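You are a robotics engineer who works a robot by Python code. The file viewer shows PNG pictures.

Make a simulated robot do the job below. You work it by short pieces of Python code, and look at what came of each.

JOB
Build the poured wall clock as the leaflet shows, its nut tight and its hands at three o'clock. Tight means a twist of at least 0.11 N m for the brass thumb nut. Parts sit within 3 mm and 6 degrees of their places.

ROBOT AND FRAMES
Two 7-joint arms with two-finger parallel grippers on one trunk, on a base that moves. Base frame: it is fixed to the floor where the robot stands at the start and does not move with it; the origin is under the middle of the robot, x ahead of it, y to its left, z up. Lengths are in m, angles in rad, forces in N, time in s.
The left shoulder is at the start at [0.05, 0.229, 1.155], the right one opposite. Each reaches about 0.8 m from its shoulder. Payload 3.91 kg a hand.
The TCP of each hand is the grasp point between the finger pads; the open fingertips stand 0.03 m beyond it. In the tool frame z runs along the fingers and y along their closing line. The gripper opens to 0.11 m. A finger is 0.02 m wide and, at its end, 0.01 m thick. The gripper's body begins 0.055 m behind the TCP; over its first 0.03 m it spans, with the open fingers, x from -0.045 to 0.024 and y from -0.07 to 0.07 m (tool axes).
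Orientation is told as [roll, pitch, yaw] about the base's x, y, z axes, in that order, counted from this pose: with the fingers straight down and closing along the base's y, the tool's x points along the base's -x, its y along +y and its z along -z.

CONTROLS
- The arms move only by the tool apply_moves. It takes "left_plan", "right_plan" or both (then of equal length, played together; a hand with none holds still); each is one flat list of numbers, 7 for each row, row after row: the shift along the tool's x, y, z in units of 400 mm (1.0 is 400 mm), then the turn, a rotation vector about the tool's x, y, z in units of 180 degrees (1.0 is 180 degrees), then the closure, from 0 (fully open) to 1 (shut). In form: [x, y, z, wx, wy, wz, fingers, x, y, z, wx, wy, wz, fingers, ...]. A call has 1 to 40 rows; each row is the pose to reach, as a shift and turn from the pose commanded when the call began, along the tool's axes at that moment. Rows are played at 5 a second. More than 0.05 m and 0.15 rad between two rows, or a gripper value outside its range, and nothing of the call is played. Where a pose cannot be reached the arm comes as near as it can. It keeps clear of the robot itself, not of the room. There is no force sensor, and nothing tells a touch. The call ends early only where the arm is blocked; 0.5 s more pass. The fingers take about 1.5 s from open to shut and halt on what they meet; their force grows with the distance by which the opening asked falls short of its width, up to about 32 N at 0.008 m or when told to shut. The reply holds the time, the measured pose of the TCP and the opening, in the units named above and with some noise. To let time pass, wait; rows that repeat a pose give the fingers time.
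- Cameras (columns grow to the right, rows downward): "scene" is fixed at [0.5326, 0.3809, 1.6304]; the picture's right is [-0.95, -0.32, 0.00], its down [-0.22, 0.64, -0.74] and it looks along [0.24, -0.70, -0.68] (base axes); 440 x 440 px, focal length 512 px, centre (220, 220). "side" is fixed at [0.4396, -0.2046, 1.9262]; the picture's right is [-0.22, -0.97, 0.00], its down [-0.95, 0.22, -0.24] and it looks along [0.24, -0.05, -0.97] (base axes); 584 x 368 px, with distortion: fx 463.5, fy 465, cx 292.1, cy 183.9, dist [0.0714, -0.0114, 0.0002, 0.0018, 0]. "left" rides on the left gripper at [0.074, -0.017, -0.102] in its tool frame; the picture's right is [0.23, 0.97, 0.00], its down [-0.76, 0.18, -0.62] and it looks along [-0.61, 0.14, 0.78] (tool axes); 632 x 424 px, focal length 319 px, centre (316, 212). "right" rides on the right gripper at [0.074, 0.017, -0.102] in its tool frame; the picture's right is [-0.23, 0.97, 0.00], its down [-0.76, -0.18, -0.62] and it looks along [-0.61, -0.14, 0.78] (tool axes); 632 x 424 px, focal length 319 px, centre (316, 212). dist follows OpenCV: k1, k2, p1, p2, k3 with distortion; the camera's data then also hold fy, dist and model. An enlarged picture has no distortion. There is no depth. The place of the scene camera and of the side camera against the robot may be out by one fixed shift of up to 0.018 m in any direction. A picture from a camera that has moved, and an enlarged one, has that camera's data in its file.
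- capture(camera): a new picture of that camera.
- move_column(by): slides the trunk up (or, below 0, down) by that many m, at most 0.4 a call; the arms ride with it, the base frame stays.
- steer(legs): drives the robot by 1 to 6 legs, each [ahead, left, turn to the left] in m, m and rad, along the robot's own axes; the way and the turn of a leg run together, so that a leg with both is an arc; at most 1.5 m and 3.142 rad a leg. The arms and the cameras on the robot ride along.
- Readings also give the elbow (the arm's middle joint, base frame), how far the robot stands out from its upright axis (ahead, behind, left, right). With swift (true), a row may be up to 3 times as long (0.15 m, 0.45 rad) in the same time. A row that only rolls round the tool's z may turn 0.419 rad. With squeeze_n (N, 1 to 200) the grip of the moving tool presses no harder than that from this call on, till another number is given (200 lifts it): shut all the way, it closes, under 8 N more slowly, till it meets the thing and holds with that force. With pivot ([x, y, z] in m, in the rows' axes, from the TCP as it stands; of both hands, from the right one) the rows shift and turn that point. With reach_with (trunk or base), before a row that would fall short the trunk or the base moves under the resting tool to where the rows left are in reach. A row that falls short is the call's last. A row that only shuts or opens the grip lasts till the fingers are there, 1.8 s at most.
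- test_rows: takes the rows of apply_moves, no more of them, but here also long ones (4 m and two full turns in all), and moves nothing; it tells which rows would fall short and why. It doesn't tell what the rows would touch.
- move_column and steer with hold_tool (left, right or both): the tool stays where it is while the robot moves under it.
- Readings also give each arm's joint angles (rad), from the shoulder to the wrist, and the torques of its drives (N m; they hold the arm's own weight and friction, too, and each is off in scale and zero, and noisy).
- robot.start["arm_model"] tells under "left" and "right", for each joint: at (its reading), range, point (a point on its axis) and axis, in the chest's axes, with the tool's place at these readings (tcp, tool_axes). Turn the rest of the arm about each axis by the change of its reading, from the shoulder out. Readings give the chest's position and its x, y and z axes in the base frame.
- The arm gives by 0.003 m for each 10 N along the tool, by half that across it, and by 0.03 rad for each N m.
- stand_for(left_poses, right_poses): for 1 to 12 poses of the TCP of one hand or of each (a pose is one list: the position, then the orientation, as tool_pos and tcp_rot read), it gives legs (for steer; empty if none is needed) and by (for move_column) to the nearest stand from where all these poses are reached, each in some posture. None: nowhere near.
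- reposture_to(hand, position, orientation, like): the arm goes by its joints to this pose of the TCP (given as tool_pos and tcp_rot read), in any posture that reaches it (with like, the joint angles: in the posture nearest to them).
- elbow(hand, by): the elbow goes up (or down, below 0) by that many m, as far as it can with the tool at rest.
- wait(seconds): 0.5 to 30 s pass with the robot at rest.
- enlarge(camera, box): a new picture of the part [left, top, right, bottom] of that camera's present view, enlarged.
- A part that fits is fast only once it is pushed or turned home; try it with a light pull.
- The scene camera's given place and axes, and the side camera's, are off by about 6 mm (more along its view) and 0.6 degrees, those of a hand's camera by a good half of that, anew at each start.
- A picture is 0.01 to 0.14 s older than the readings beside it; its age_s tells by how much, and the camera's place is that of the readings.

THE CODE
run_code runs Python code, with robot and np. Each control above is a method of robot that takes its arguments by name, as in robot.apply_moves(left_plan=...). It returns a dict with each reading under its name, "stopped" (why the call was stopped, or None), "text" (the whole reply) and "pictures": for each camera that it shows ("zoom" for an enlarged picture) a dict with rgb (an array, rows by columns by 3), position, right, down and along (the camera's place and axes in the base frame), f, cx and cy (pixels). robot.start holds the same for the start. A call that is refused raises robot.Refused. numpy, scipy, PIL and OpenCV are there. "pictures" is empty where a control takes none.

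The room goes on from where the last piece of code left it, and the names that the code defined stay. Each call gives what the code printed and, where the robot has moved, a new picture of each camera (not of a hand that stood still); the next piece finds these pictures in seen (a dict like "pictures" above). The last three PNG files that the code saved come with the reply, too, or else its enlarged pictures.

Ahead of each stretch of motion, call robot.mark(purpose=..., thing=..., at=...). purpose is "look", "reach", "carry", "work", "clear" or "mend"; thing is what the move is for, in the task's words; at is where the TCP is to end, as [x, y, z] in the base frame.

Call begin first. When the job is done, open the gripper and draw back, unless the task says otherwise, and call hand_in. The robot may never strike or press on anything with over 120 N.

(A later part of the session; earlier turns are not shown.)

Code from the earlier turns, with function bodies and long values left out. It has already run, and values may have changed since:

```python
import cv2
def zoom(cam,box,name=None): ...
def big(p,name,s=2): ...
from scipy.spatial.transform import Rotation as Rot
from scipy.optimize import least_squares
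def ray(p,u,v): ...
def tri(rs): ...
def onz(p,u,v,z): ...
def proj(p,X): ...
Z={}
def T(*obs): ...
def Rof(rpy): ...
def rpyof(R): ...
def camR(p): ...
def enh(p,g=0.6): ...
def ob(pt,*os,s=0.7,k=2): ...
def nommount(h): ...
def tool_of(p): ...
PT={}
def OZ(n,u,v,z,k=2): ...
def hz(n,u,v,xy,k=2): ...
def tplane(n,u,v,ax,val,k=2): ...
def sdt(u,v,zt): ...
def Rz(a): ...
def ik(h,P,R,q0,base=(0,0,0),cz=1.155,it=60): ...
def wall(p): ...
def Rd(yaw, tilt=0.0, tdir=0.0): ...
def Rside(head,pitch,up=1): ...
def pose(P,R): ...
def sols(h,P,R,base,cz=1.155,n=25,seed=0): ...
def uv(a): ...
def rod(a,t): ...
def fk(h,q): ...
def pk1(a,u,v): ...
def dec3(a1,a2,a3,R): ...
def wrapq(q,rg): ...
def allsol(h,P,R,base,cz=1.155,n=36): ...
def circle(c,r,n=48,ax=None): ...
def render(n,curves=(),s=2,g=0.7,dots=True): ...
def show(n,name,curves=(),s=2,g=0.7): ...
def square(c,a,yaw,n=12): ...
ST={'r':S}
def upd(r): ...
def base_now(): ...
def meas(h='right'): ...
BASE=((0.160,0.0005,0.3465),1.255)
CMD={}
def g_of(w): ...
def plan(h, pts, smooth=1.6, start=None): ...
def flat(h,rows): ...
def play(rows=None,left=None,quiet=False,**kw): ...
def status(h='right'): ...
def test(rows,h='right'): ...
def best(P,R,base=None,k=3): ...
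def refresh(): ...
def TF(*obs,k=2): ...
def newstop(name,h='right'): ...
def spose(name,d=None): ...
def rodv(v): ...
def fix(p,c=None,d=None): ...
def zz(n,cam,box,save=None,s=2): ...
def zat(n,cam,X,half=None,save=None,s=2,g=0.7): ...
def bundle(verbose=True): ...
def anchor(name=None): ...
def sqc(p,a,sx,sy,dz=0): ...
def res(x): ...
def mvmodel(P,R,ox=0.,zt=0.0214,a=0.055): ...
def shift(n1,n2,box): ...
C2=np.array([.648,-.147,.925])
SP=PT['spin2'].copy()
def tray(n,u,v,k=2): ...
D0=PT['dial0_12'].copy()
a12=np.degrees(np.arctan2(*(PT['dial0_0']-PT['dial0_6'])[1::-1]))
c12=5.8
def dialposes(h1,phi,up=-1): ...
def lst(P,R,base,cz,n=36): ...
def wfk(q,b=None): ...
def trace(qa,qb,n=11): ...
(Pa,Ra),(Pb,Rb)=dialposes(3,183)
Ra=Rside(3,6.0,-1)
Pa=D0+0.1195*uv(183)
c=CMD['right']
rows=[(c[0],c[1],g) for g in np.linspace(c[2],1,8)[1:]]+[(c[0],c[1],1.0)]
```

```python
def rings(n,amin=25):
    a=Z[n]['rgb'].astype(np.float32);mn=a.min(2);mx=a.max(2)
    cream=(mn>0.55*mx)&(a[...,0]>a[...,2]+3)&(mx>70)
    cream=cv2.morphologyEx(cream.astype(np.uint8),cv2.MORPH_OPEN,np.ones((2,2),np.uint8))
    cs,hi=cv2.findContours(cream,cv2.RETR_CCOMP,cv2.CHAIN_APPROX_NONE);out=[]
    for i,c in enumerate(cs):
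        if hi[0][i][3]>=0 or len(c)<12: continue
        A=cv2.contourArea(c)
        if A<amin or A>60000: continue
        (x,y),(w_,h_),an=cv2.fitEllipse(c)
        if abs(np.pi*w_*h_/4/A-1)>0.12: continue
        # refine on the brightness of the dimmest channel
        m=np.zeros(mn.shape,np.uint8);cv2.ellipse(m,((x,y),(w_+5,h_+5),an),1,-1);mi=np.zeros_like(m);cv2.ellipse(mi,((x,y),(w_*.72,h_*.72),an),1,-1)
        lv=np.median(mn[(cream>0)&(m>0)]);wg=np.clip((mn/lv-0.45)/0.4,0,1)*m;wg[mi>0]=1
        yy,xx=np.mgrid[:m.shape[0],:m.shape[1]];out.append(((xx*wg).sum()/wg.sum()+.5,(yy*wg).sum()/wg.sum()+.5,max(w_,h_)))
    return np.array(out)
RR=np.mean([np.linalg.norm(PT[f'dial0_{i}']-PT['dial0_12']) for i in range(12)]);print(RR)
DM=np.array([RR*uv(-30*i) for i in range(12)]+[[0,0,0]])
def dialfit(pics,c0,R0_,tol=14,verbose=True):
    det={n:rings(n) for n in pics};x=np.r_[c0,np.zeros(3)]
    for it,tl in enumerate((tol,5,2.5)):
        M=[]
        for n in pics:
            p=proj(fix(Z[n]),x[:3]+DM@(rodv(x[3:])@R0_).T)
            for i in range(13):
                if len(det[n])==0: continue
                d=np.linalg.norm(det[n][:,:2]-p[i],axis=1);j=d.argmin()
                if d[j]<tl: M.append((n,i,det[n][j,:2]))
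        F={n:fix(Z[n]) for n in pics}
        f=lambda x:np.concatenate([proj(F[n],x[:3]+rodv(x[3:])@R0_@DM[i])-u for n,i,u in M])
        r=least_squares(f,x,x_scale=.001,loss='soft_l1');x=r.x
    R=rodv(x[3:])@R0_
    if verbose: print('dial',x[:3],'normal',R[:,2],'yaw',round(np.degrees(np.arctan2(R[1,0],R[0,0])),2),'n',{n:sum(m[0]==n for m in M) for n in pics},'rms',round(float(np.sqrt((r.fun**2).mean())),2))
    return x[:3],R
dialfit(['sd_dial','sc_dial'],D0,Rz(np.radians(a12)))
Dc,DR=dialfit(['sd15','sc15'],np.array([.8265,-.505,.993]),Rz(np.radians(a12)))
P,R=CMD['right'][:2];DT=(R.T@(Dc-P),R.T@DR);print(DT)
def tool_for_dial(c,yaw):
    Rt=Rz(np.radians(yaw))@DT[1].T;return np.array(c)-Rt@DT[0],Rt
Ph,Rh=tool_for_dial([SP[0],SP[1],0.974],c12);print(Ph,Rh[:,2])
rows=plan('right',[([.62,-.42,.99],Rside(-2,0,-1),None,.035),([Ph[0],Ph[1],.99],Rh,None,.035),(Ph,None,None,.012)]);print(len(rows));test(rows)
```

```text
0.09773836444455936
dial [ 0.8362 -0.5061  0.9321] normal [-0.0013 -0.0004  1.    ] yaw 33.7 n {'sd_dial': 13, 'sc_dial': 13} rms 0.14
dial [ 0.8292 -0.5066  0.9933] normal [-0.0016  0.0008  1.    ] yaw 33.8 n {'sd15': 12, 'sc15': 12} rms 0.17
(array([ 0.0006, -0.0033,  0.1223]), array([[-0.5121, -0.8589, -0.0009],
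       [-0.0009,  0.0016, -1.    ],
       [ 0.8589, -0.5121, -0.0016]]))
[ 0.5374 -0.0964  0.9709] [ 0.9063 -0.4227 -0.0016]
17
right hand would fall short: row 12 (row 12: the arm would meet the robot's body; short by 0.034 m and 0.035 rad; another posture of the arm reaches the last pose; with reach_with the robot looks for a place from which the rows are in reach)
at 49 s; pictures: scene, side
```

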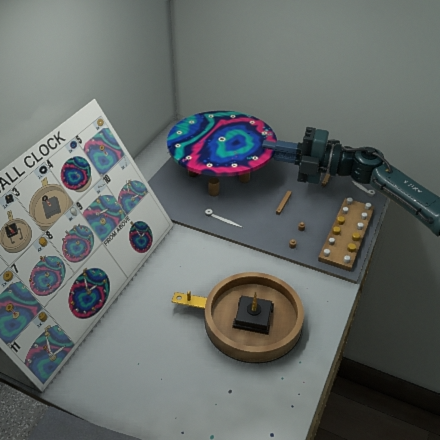

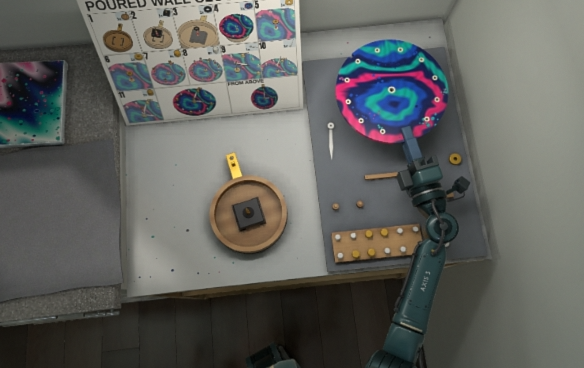

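```python
Pf,_=tool_for_dial([SP[0],SP[1],0.921],c12)
for via,hd in [([.62,-.42,.99],-2),([.66,-.3,.99],0),([.66,-.3,.99],-20),([.62,-.15,.99],-10)]:
    rows=plan('right',[(via,Rside(hd,0,-1),None,.04),([Ph[0],Ph[1],.99],Rh,None,.04),(Pf,None,None,.03),(Pf-0.045*Rh[:,2],None,None,.03)]);print(len(rows),end=' ');test(rows)
for b in [(0.03,0.03,0.2),(0.03,0.05,0.35),(0.05,0.1,0.1)]:
    print(b);s=allsol('right',Pf,Rh,b,1.255,24);s=[o for o in s if o[1][4]<0 and abs(o[1][6])<2]
    for o in s[:4]: print('   ',round(o[0],2),np.round(o[1],2),np.round(o[2],2))
```

```text
18 right hand would fall short: row 11, 17, 18 (row 11: the arm would meet the robot's body; short by 0.019 m and 0.017 rad; no clear posture reaches the last pose from here; it does with the base 0.0 m ahead and 0.1 to the left; it does with the tool turned by [0.157, 0.332, -0.367] rad about the base axes; with reach_with the robot looks for a place from which the rows are in reach)
17 right hand would fall short: row 11, 16, 17 (row 11: the arm would meet the robot's body; short by 0.029 m and 0.052 rad; no clear posture reaches the last pose from here; it does with the base 0.0 m ahead and 0.1 to the left; it does with the tool turned by [0.157, 0.332, -0.367] rad about the base axes; with reach_with the robot looks for a place from which the rows are in reach)
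17 right hand would fall short: row 11, 16, 17 (row 11: the arm would meet the robot's body; short by 0.039 m and 0.017 rad; no clear posture reaches the last pose from here; it does with the base 0.0 m ahead and 0.1 to the left; it does with the tool turned by [0.157, 0.332, -0.367] rad about the base axes; with reach_with the robot looks for a place from which the rows are in reach)
18 right hand would fall short: row 12, 17, 18 (row 12: the arm would meet the robot's body; short by 0.037 m and 0.087 rad; no clear posture reaches the last pose from here; it does with the base 0.0 m ahead and 0.1 to the left; it does with the tool turned by [0.157, 0.332, -0.367] rad about the base axes; with reach_with the robot looks for a place from which the rows are in reach)
(0.03, 0.03, 0.2)
    0.67 [ 0.08  0.28 -0.71  1.63 -1.32 -1.34  0.06] [ 0.18 -0.25  0.96]
    0.52 [-0.03  0.12 -0.51  1.63 -1.49 -1.15  0.03] [ 0.14 -0.21  0.95]
    0.48 [ 0.22  0.4  -0.95  1.63 -1.16 -1.52  0.12] [ 0.22 -0.27  0.97]
    0.35 [-0.11 -0.05 -0.32  1.63 -1.67 -0.96  0.03] [ 0.11 -0.17  0.95]
(0.03, 0.05, 0.35)
    0.65 [-0.1   0.37 -0.54  1.77 -1.32 -1.36  0.09] [ 0.18 -0.25  0.96]
    0.6 [-0.18  0.19 -0.34  1.77 -1.47 -1.15  0.05] [ 0.14 -0.21  0.95]
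    0.46 [ 0.04  0.53 -0.76  1.77 -1.16 -1.55  0.15] [ 0.23 -0.28  0.98]
    0.4 [-0.23  0.   -0.17  1.77 -1.63 -0.95  0.04] [ 0.1  -0.16  0.95]
(0.05, 0.1, 0.1)
    0.74 [-0.02  0.34 -0.63  1.72 -1.34 -1.18  0.08] [ 0.14 -0.21  0.96]
    0.64 [ 0.12  0.48 -0.86  1.72 -1.19 -1.37  0.14] [ 0.18 -0.25  0.98]
    0.57 [-0.12  0.17 -0.43  1.72 -1.49 -0.98  0.04] [ 0.11 -0.17  0.95]
    0.46 [ 0.31  0.59 -1.13  1.72 -1.03 -1.55  0.23] [ 0.23 -0.27  1.  ]
at 49 s; pictures: scene, side
```

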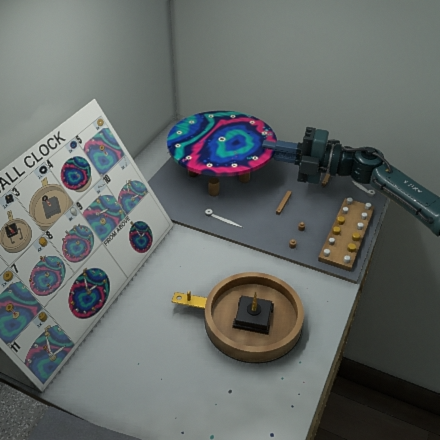

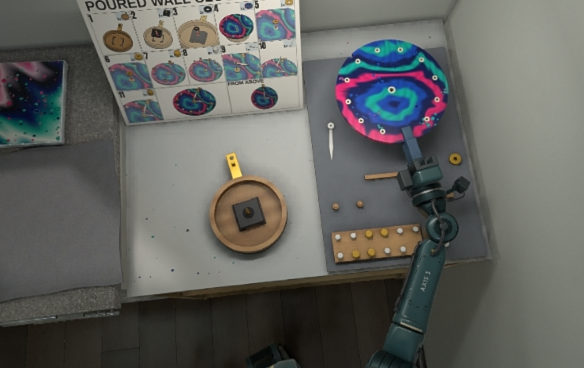

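```python
def after_base():
    r=ST['r'];out=[]
    P1,R1=meas('right');p=dict(zoom('right',[0,0,632,424]),cam='right');P2,R2=tool_of(p)
    return (P1+P2)/2,Rot.from_matrix([R1,R2]).mean().as_matrix()
def steer(legs):
    global BASE
    R_old=CMD['right'][1];Pm0,Rm0=after_base();c0=np.array(ST['r']['chest axes'])[0]
    r=upd(robot.steer(legs=legs))
    Pm,Rm_=after_base();c1=np.array(r['chest axes'])[0]
    dy=np.mean([Rot.from_matrix(Rm_@Rm0.T).as_rotvec()[2],np.arctan2(c1[1],c1[0])-np.arctan2(c0[1],c0[0])])
    CMD['right'][0]=Pm;CMD['right'][1]=Rz(dy)@R_old
    CMD['left'][0]=meas('left')[0];CMD['left'][1]=Rz(dy)@CMD['left'][1]
    c=r['chest position'];b=r['robot x, y, heading'];BASE=(((c[0]+b[0])/2,(c[1]+b[1])/2,np.arctan2(c1[1],c1[0])),c[2]);print(BASE,r['stands out']);status()
Pc0=CMD['right'][0].copy();Pm0,_=after_base();print(Pm0-Pc0)
DT=(CMD['right'][1].T@(Dc-Pm0),DT[1])
steer([[-0.086,0.116,0.0]])
Ph,Rh=tool_for_dial([SP[0],SP[1],0.974],c12);Pf,_=tool_for_dial([SP[0],SP[1],0.921],c12)
rows=plan('right',[([Ph[0],Ph[1],.99],Rh,None,.035),(Ph,None,None,.012)]);print(len(rows));test(rows)
test(rows+plan('right',[(Pf,None,None,.03),(Pf-0.05*Rh[:,2],None,None,.03)],start=rows[-1]))
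```

```text
[0.0012 0.002  0.0003]
((0.04055, 0.08115, np.float64(0.3476518242135117)), 1.2551) [0.374, 0.295, 0.602, 0.73]
t 51.1 P [ 0.59   -0.4306  0.9916] err mm [-0.7 -0.9  1.3] rot err [-0.001 -0.002 -0.001] w 0.0088 
  q [-0.276, 0.41, 0.972, 1.473, -1.215, 0.628, 0.127] elbow [ 0.1529 -0.2714  0.9845] wall 0.352 cz 1.2551 
  tq [1.62, 11.78, 2.73, 7.3, 1.07, -0.31, 0.07]
13
every row is in reach
every row is in reach
at 51 s; pictures: scene, right, left, side, 166_zoom.png, 167_zoom.png, 169_zoom.png
```

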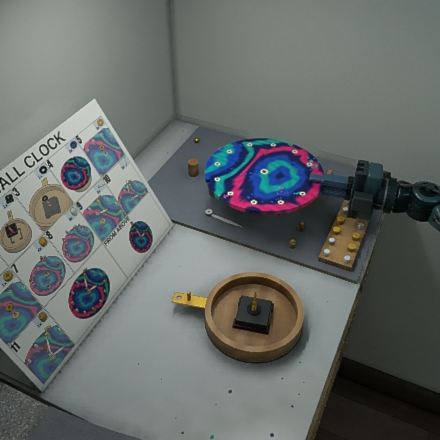

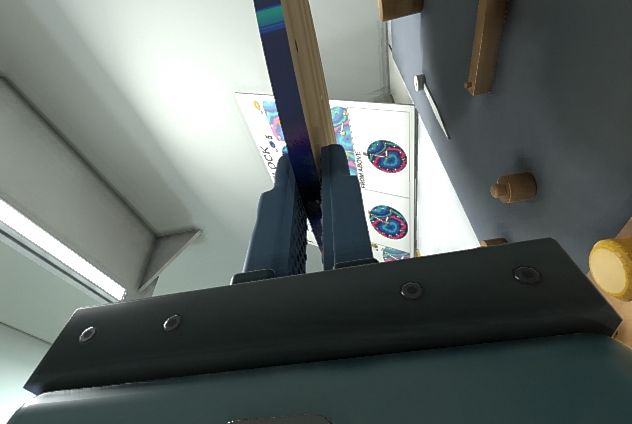

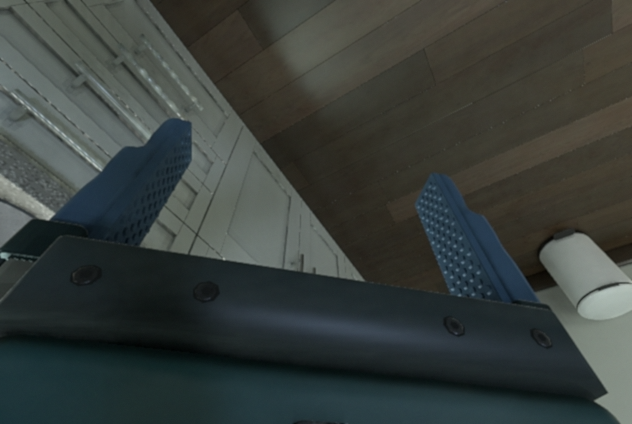

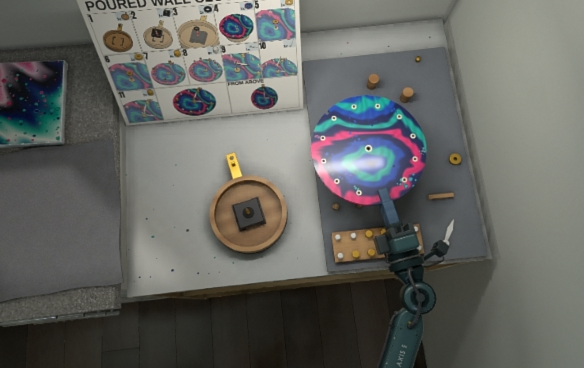

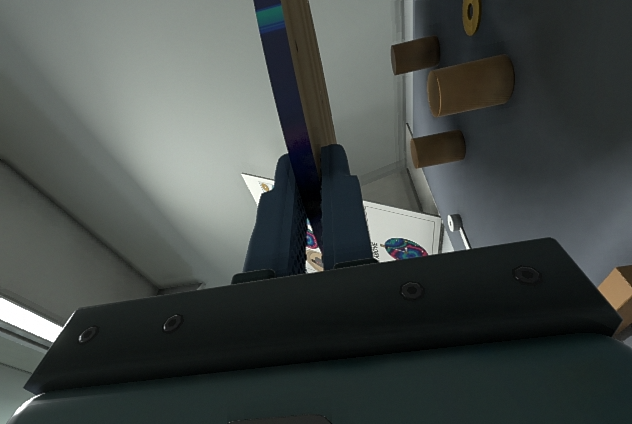

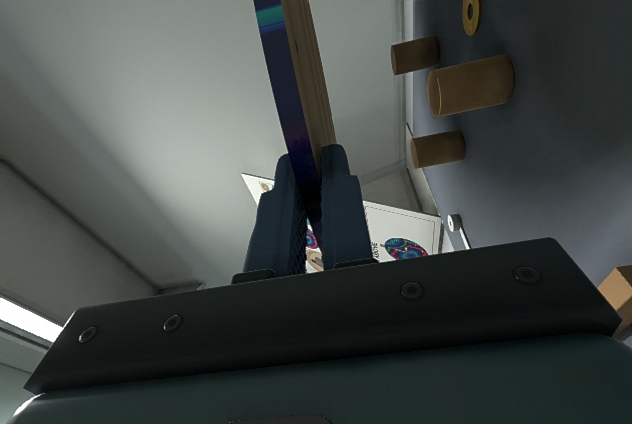

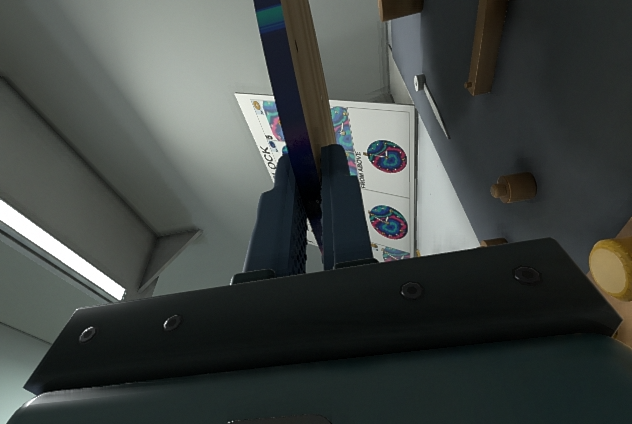

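```python
zat('sc16','scene',C2+[.03,0,0],half=62);zat('sd16','side',C2+[.03,0,0],half=70)
print(shift('sc9','sc16',(540,360,590,430)),shift('sd9','sd16',(580,440,640,500)),shift('sd9','sd16',(450,40,540,120)))
play(rows)
newstop('s17');zat('sc17','scene',[SP[0],SP[1],.974],half=72,save='a.png');zat('sd17','side',[SP[0],SP[1],.974],half=100,save='b.png')
Dc,DR=dialfit(['sd17','sc17'],np.array([SP[0],SP[1],.974]),Rz(np.radians(c12)));print(Dc-SP)
```

```text
(array([0.0082, 0.0192]), np.float32(0.9969529)) (array([0.0527, 0.062 ]), np.float32(0.5248922)) (array([0.0002, 0.0032]), np.float32(0.9995613))
t 54.5 P [ 0.5401 -0.0944  0.972 ] err mm [0.7 0.8 0.8] rot err [-0.005  0.    -0.001] w 0.0088 
  q [-0.297, 0.079, -0.15, 2.002, -1.45, -0.962, -0.157] elbow [ 0.1077 -0.161   0.9517] wall 0.456 cz 1.255 
  tq [3.37, 1.76, -0.42, 7.36, -1.22, 0.23, 0.07]
dial [ 0.6481 -0.1473  0.9744] normal [0.0035 0.0018 1.    ] yaw 5.79 n {'sd17': 10, 'sc17': 9} rms 0.26
[0.0001 0.0014 0.0159]
at 55 s; pictures: scene, right, side, a.png, b.png
```

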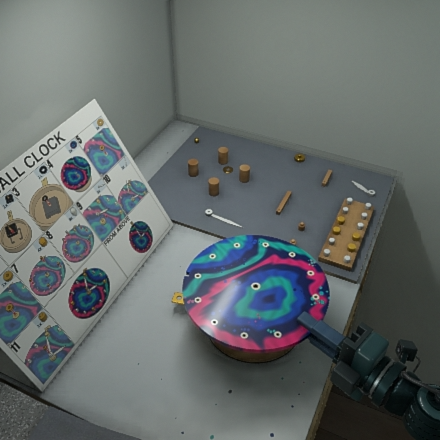

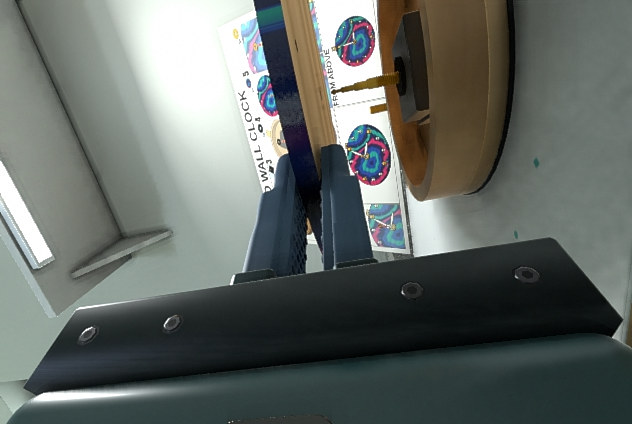

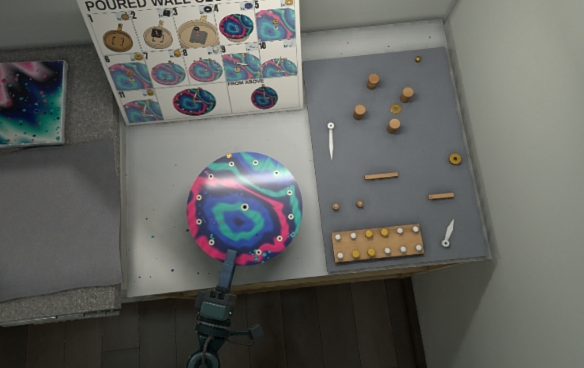

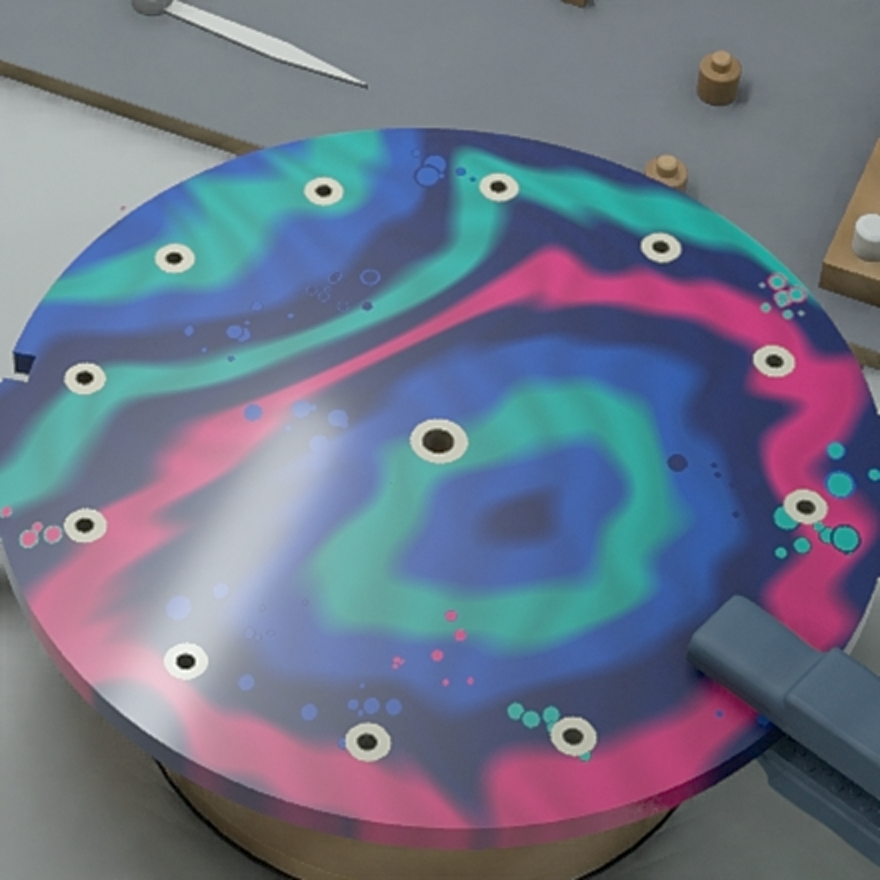

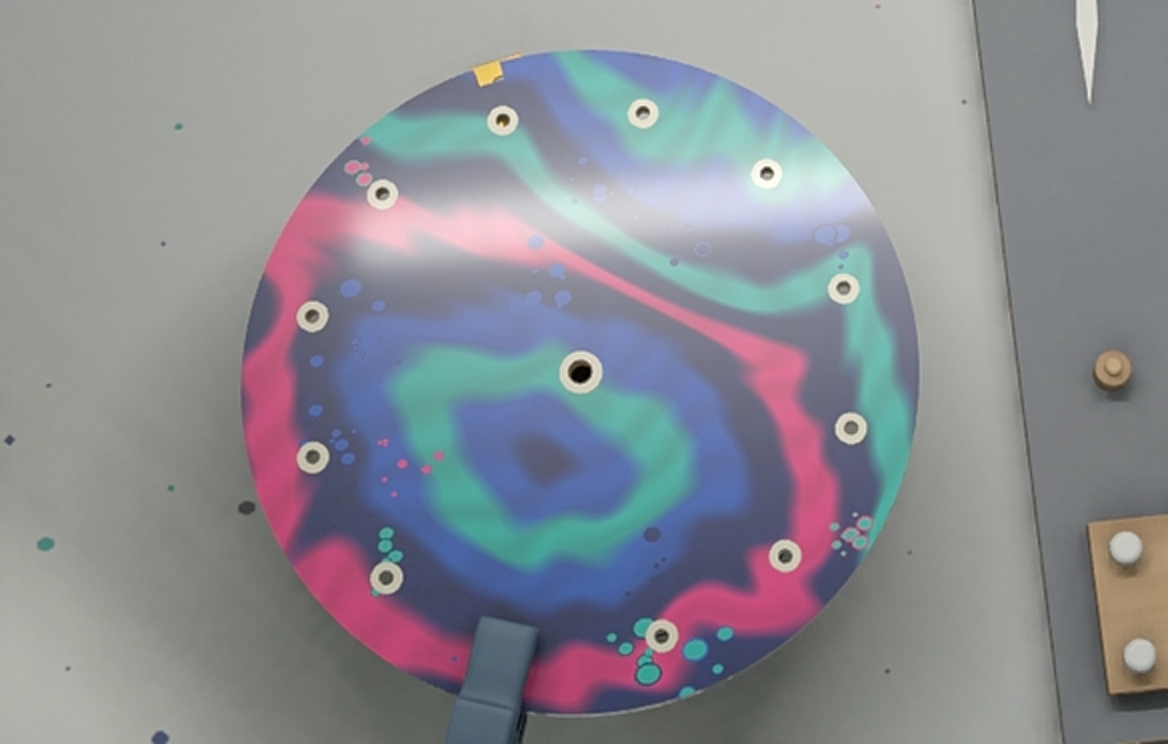

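```python
c=CMD['right'][0].copy();d=SP-Dc;T1=c+[d[0],d[1],-0.005];T2=c+[d[0],d[1],0.9435-Dc[2]]
play(plan('right',[(T1,None,None,.006),(T2,None,None,.008)]))
newstop('s18');zat('sc18','scene',[SP[0],SP[1],.944],half=72);zat('sd18','side',[SP[0],SP[1],.944],half=100)
Dc,DR=dialfit(['sd18','sc18'],np.array([SP[0],SP[1],.9435]),Rz(np.radians(c12)));print(Dc-SP)
zat('t1','side',[SP[0]+.06,SP[1],.944],save='a.png');zat('t2','scene',[SP[0]+.06,SP[1],.944],half=45,save='b.png');zz('t3','right',[250,20,520,200],'c.png')
```

```text
t 56.8 P [ 0.5393 -0.0979  0.9407] err mm [ 0.  -1.2  0.4] rot err [-0.003 -0.    -0.001] w 0.0088 
  q [-0.298, 0.094, -0.154, 1.902, -1.511, -0.962, -0.03] elbow [ 0.1052 -0.1688  0.9548] wall 0.448 cz 1.255 
  tq [3.59, 1.46, -0.13, 7.75, -1.19, 0.08, -0.01]
dial [ 0.6486 -0.1504  0.9435] normal [0.0033 0.0017 1.    ] yaw 5.8 n {'sd18': 10, 'sc18': 8} rms 0.3
[ 0.0006 -0.0017 -0.015 ]
at 57 s; pictures: scene, right, side, a.png, b.png, c.png
```

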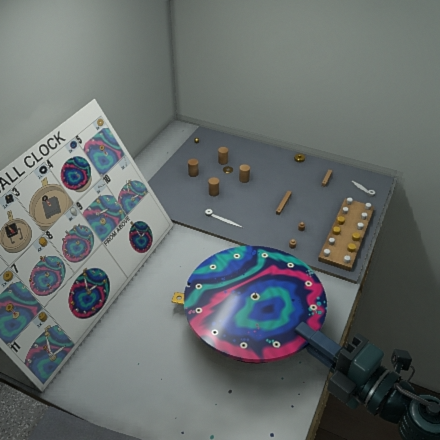

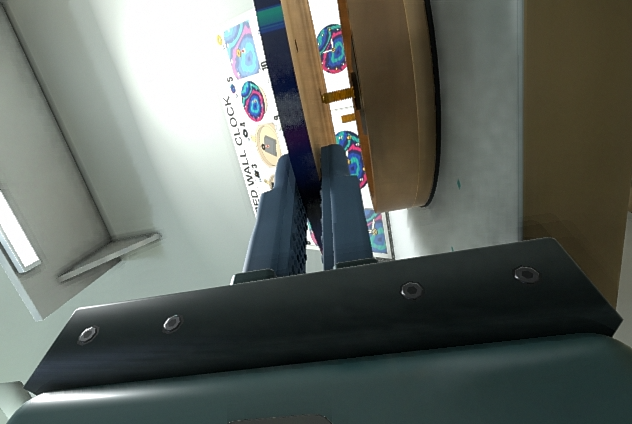

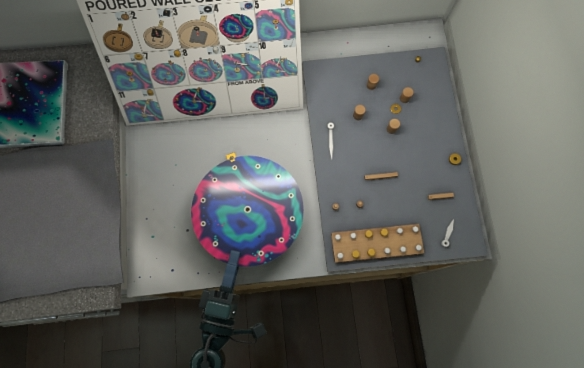

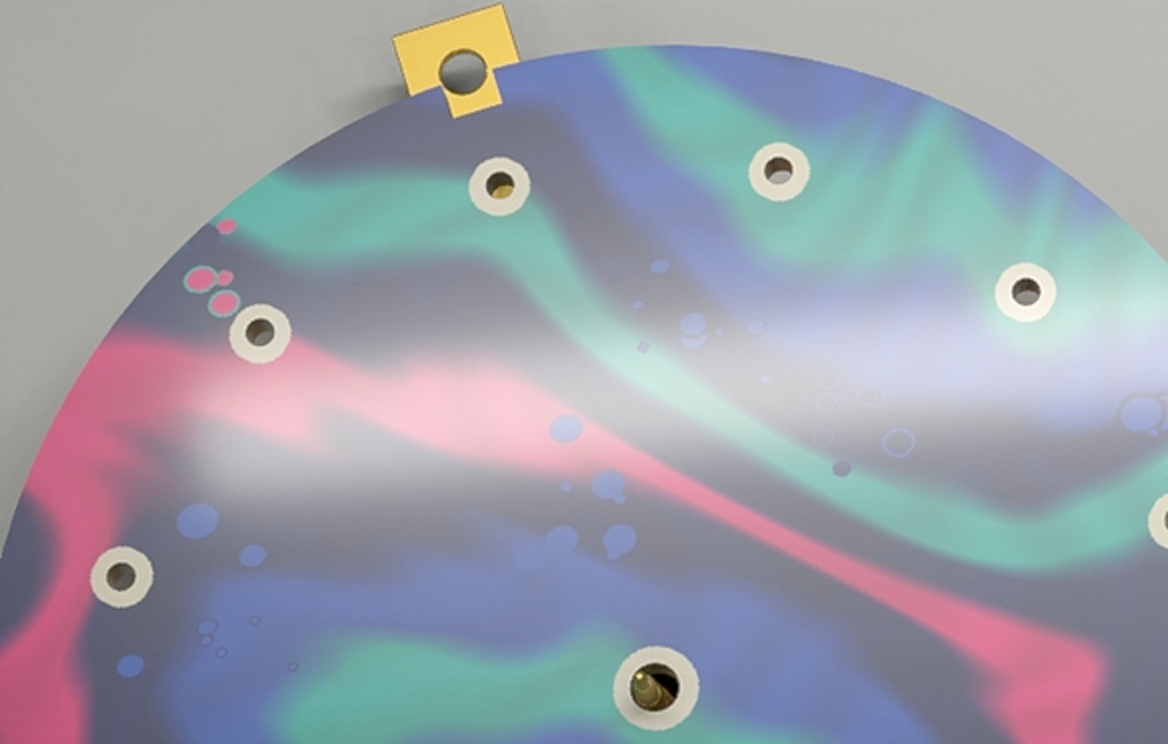

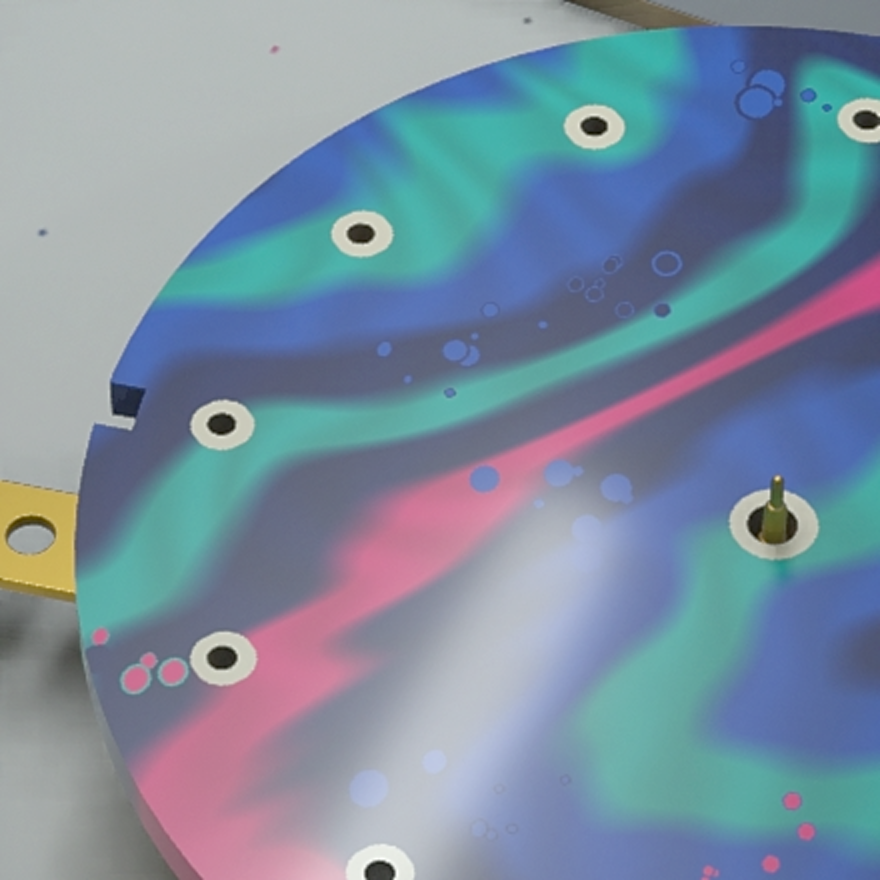

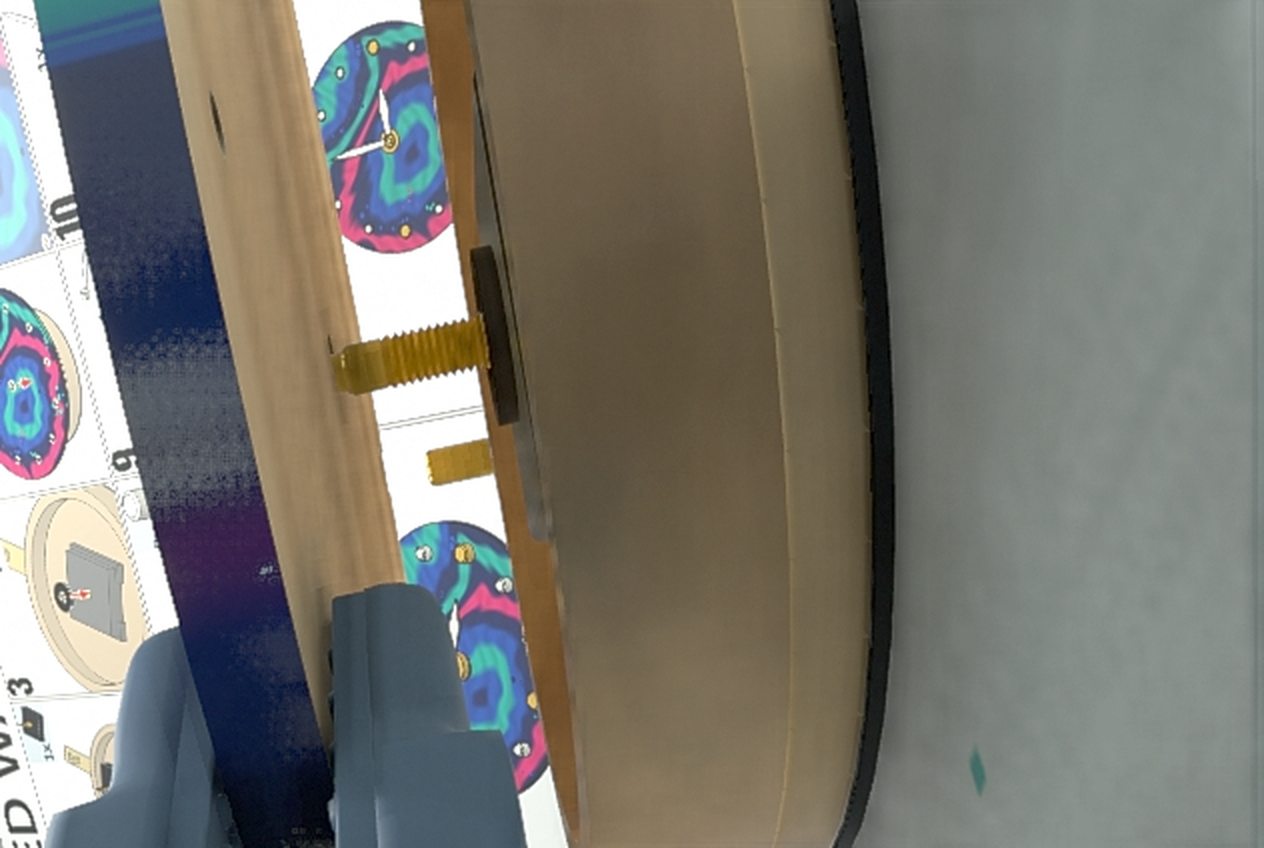

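```python
print(TF(('t1',639,678),('t2',777,478)),SP)
def dial_now(z):
    zat('scD','scene',[SP[0],SP[1],z],half=72);zat('sdD','side',[SP[0],SP[1],z],half=100)
    Dc,DR=dialfit(['sdD','scD'],np.array([SP[0],SP[1],z]),Rz(np.radians(c12)));print('off mm',np.round((Dc-SP)[:2]*1e3,2));return Dc,DR
c=CMD['right'][0].copy();d=SP-Dc
play(plan('right',[(c+[d[0]*.8,d[1]*.8,-.001],None,None,.003)]))
Dc,DR=dial_now(.9425)
zat('t1','side',[SP[0]+.06,SP[1],.944],save='a.png')
```

```text
(array([ 0.6481, -0.1485,  0.9584]), [0.0002, 0.0002]) [ 0.648  -0.1487  0.9585]
t 57.5 P [ 0.54   -0.0967  0.9385] err mm [ 1.2 -1.4 -0.8] rot err [-0.003 -0.    -0.001] w 0.0088 
  q [-0.298, 0.093, -0.157, 1.899, -1.517, -0.963, -0.026] elbow [ 0.1047 -0.1618  0.9552] wall 0.455 cz 1.255 
  tq [3.83, 1.53, -0.37, 7.6, -1.22, 0.04, -0.01]
dial [ 0.6484 -0.1495  0.9424] normal [0.0038 0.0023 1.    ] yaw 5.77 n {'sdD': 10, 'scD': 8} rms 0.31
off mm [ 0.37 -0.81]
at 58 s; pictures: scene, side, a.png
```

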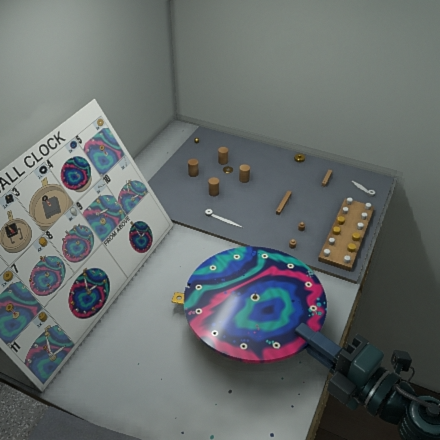

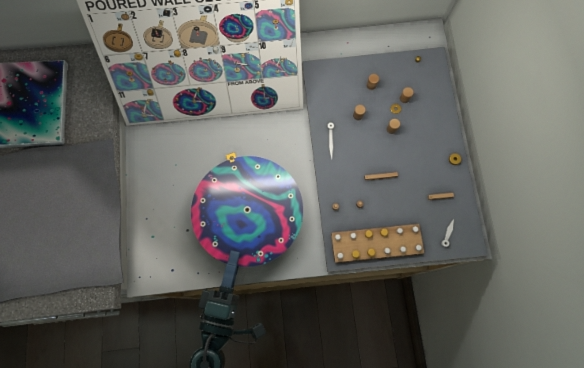

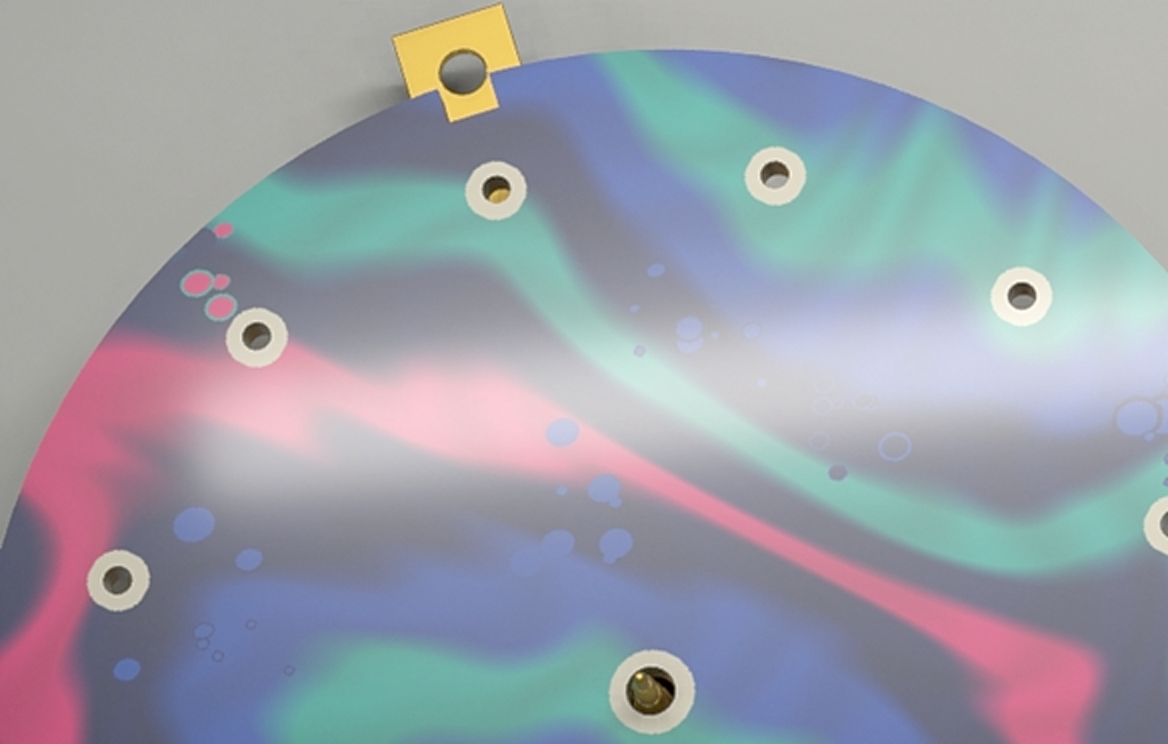

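```python
c=CMD['right'][0].copy();d=SP-Dc
play(plan('right',[(c+[d[0],d[1]+.0001,-.0003],None,None,.002),(c+[d[0],d[1]+.0001,-.005],None,None,.003)]))
Dc,DR=dial_now(.9375)
zat('t1','side',[SP[0]+.06,SP[1],.94],save='a.png')
```

```text
t 58.5 P [ 0.5393 -0.0956  0.9349] err mm [ 0.9 -1.2  0.6] rot err [-0.006  0.002 -0.002] w 0.0088 
  q [-0.295, 0.091, -0.162, 1.881, -1.531, -0.969, -0.007] elbow [ 0.1082 -0.1639  0.9528] wall 0.453 cz 1.255 
  tq [3.95, 1.3, -0.64, 7.34, -1.28, -0.01, 0.02]
dial [ 0.6479 -0.1479  0.9381] normal [0.003 0.003 1.   ] yaw 5.73 n {'sdD': 10, 'scD': 8} rms 0.31
off mm [-0.15  0.78]
at 59 s; pictures: scene, right, side, a.png
```

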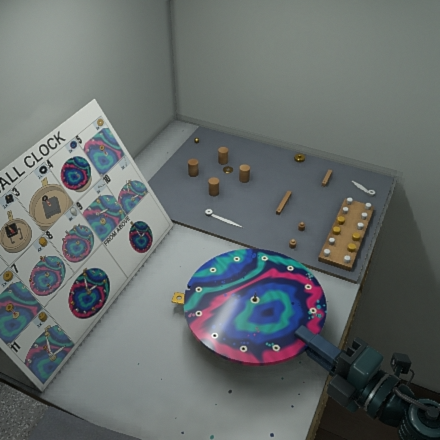

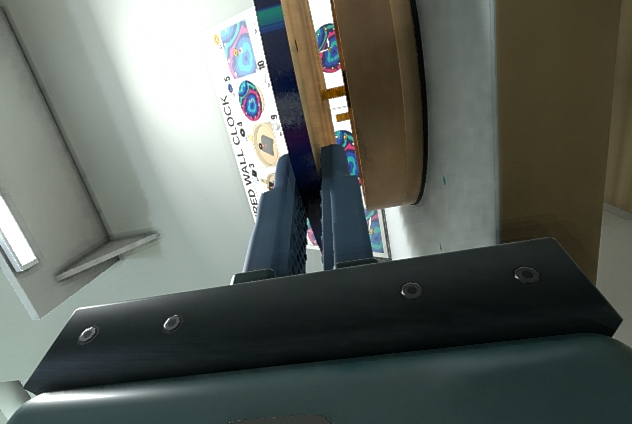

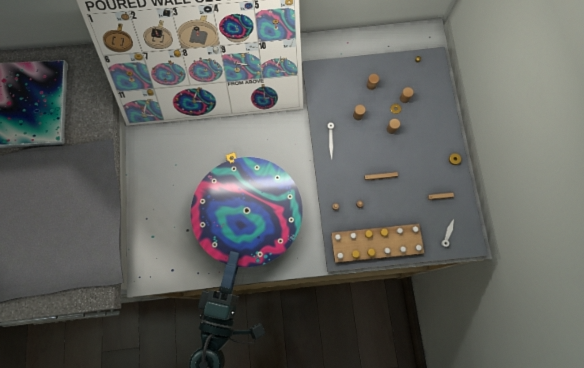

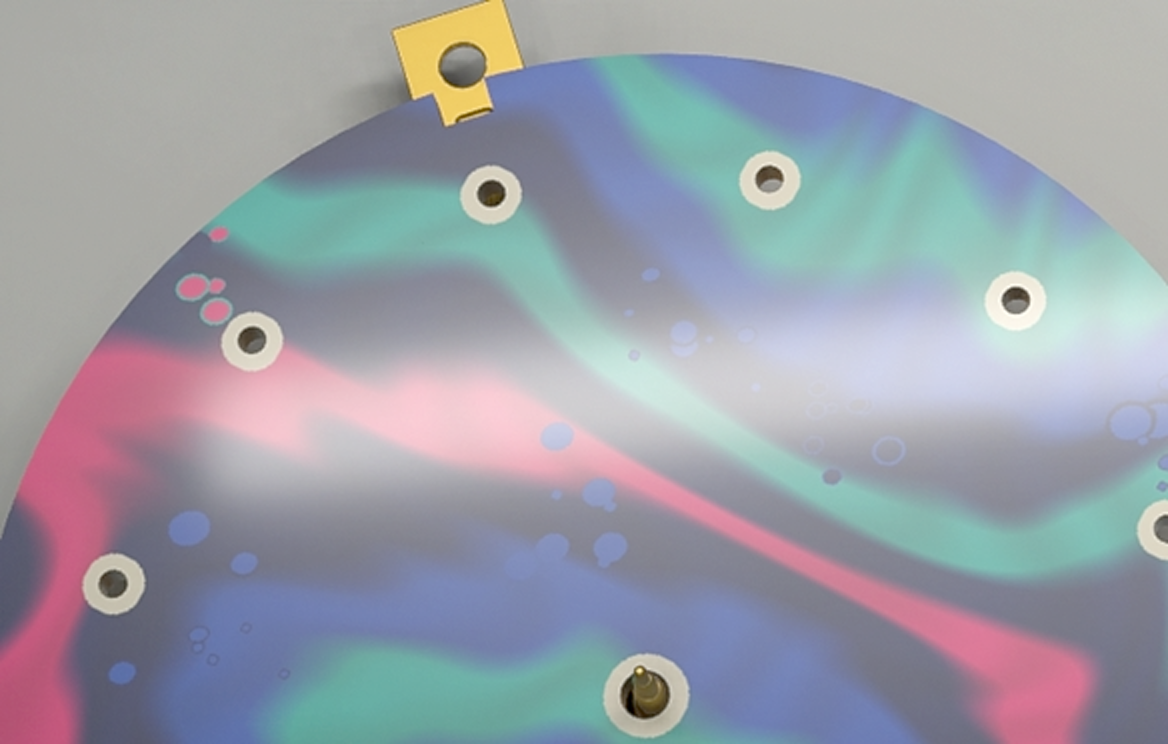

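```python
zat('t2','scene',[SP[0]+.06,SP[1],.944],half=45,save='b.png')
print(OZ('t1',639,670,.9585),OZ('t1',463,65,.9051),PT['hole2'],proj(fix(Z['t1']),PT['lug2'])*2)
print('notch',OZ('t1',445,125,Dc[2]),OZ('t1',493,110,Dc[2]),PT['lug2'])
newstop('s19');zz('t3','right',[250,20,520,200],'c.png')
```

```text
[ 0.6483 -0.1486  0.9585] [ 0.7821 -0.1349  0.9051] [ 0.7823 -0.1349  0.9051] [476.7741 121.3341]
notch [ 0.7602 -0.1319  0.9381] [ 0.7612 -0.141   0.9381] [ 0.7633 -0.137   0.9271]
at 59 s; pictures: b.png, c.png
```

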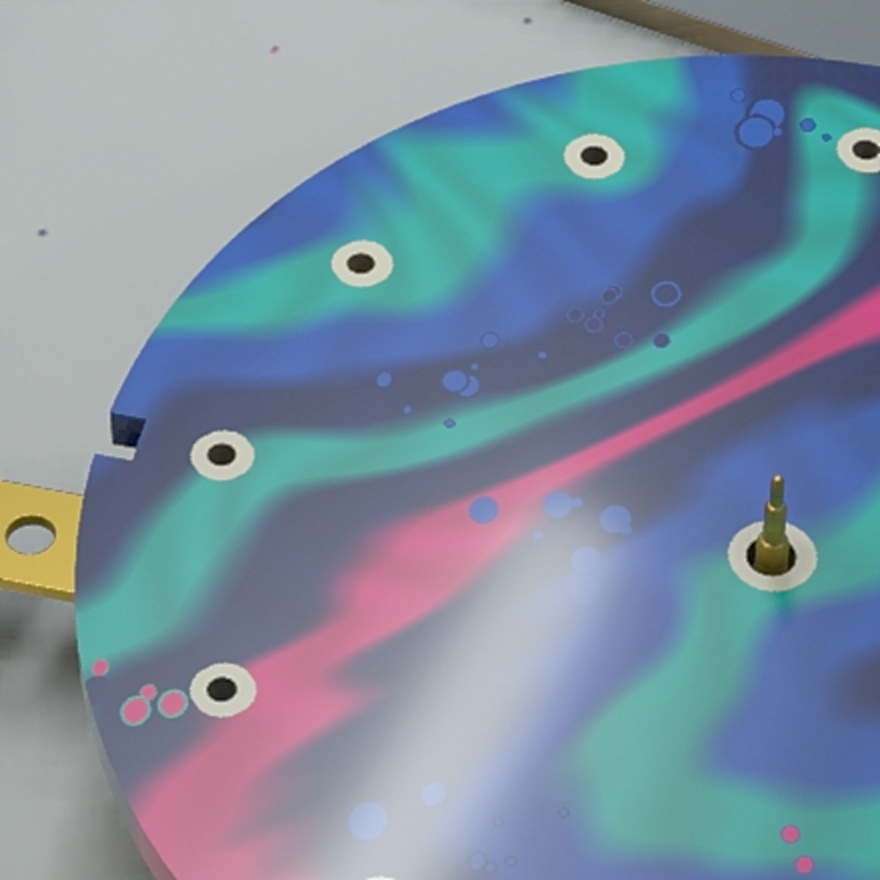

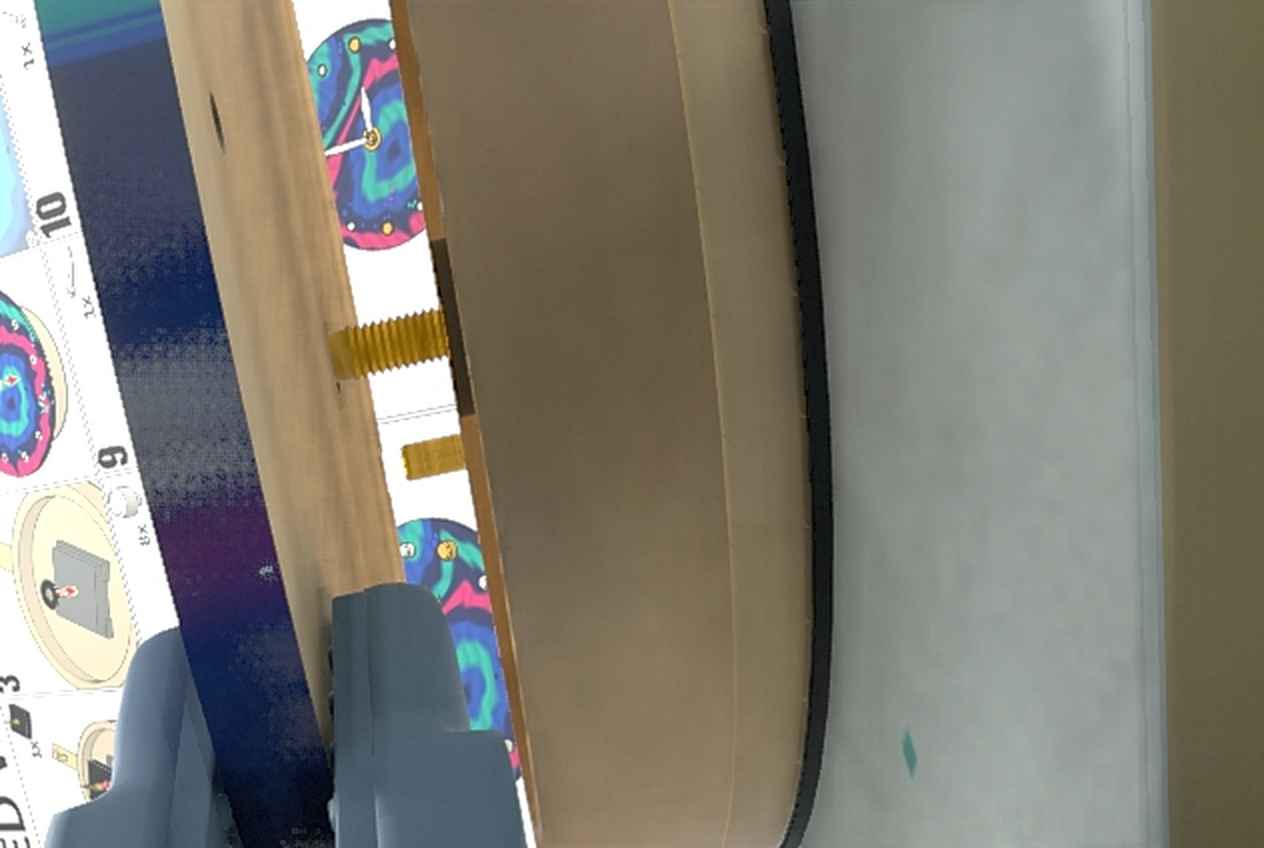

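```python
c=CMD['right'][0].copy()
play(plan('right',[(c+[0.0001,-.0005,-.001],None,None,.002),(c+[0.0001,-.0005,-.0085],None,None,.003)]))
Dc,DR=dial_now(.9295)
zat('t1','side',[SP[0]+.06,SP[1],.93],save='a.png')
```

```text
t 59.7 P [ 0.5394 -0.0953  0.9263] err mm [ 0.9 -0.4  0.5] rot err [-0.004  0.001 -0.003] w 0.0088 
  q [-0.293, 0.094, -0.166, 1.852, -1.546, -0.97, 0.026] elbow [ 0.1077 -0.1671  0.953 ] wall 0.45 cz 1.255 
  tq [3.76, 2.28, -0.49, 7.21, -1.32, 0.01, 0.07]
dial [ 0.6481 -0.1482  0.9295] normal [0.0035 0.0022 1.    ] yaw 5.74 n {'sdD': 10, 'scD': 8} rms 0.28
off mm [0.11 0.54]
at 60 s; pictures: scene, right, side, a.png
```

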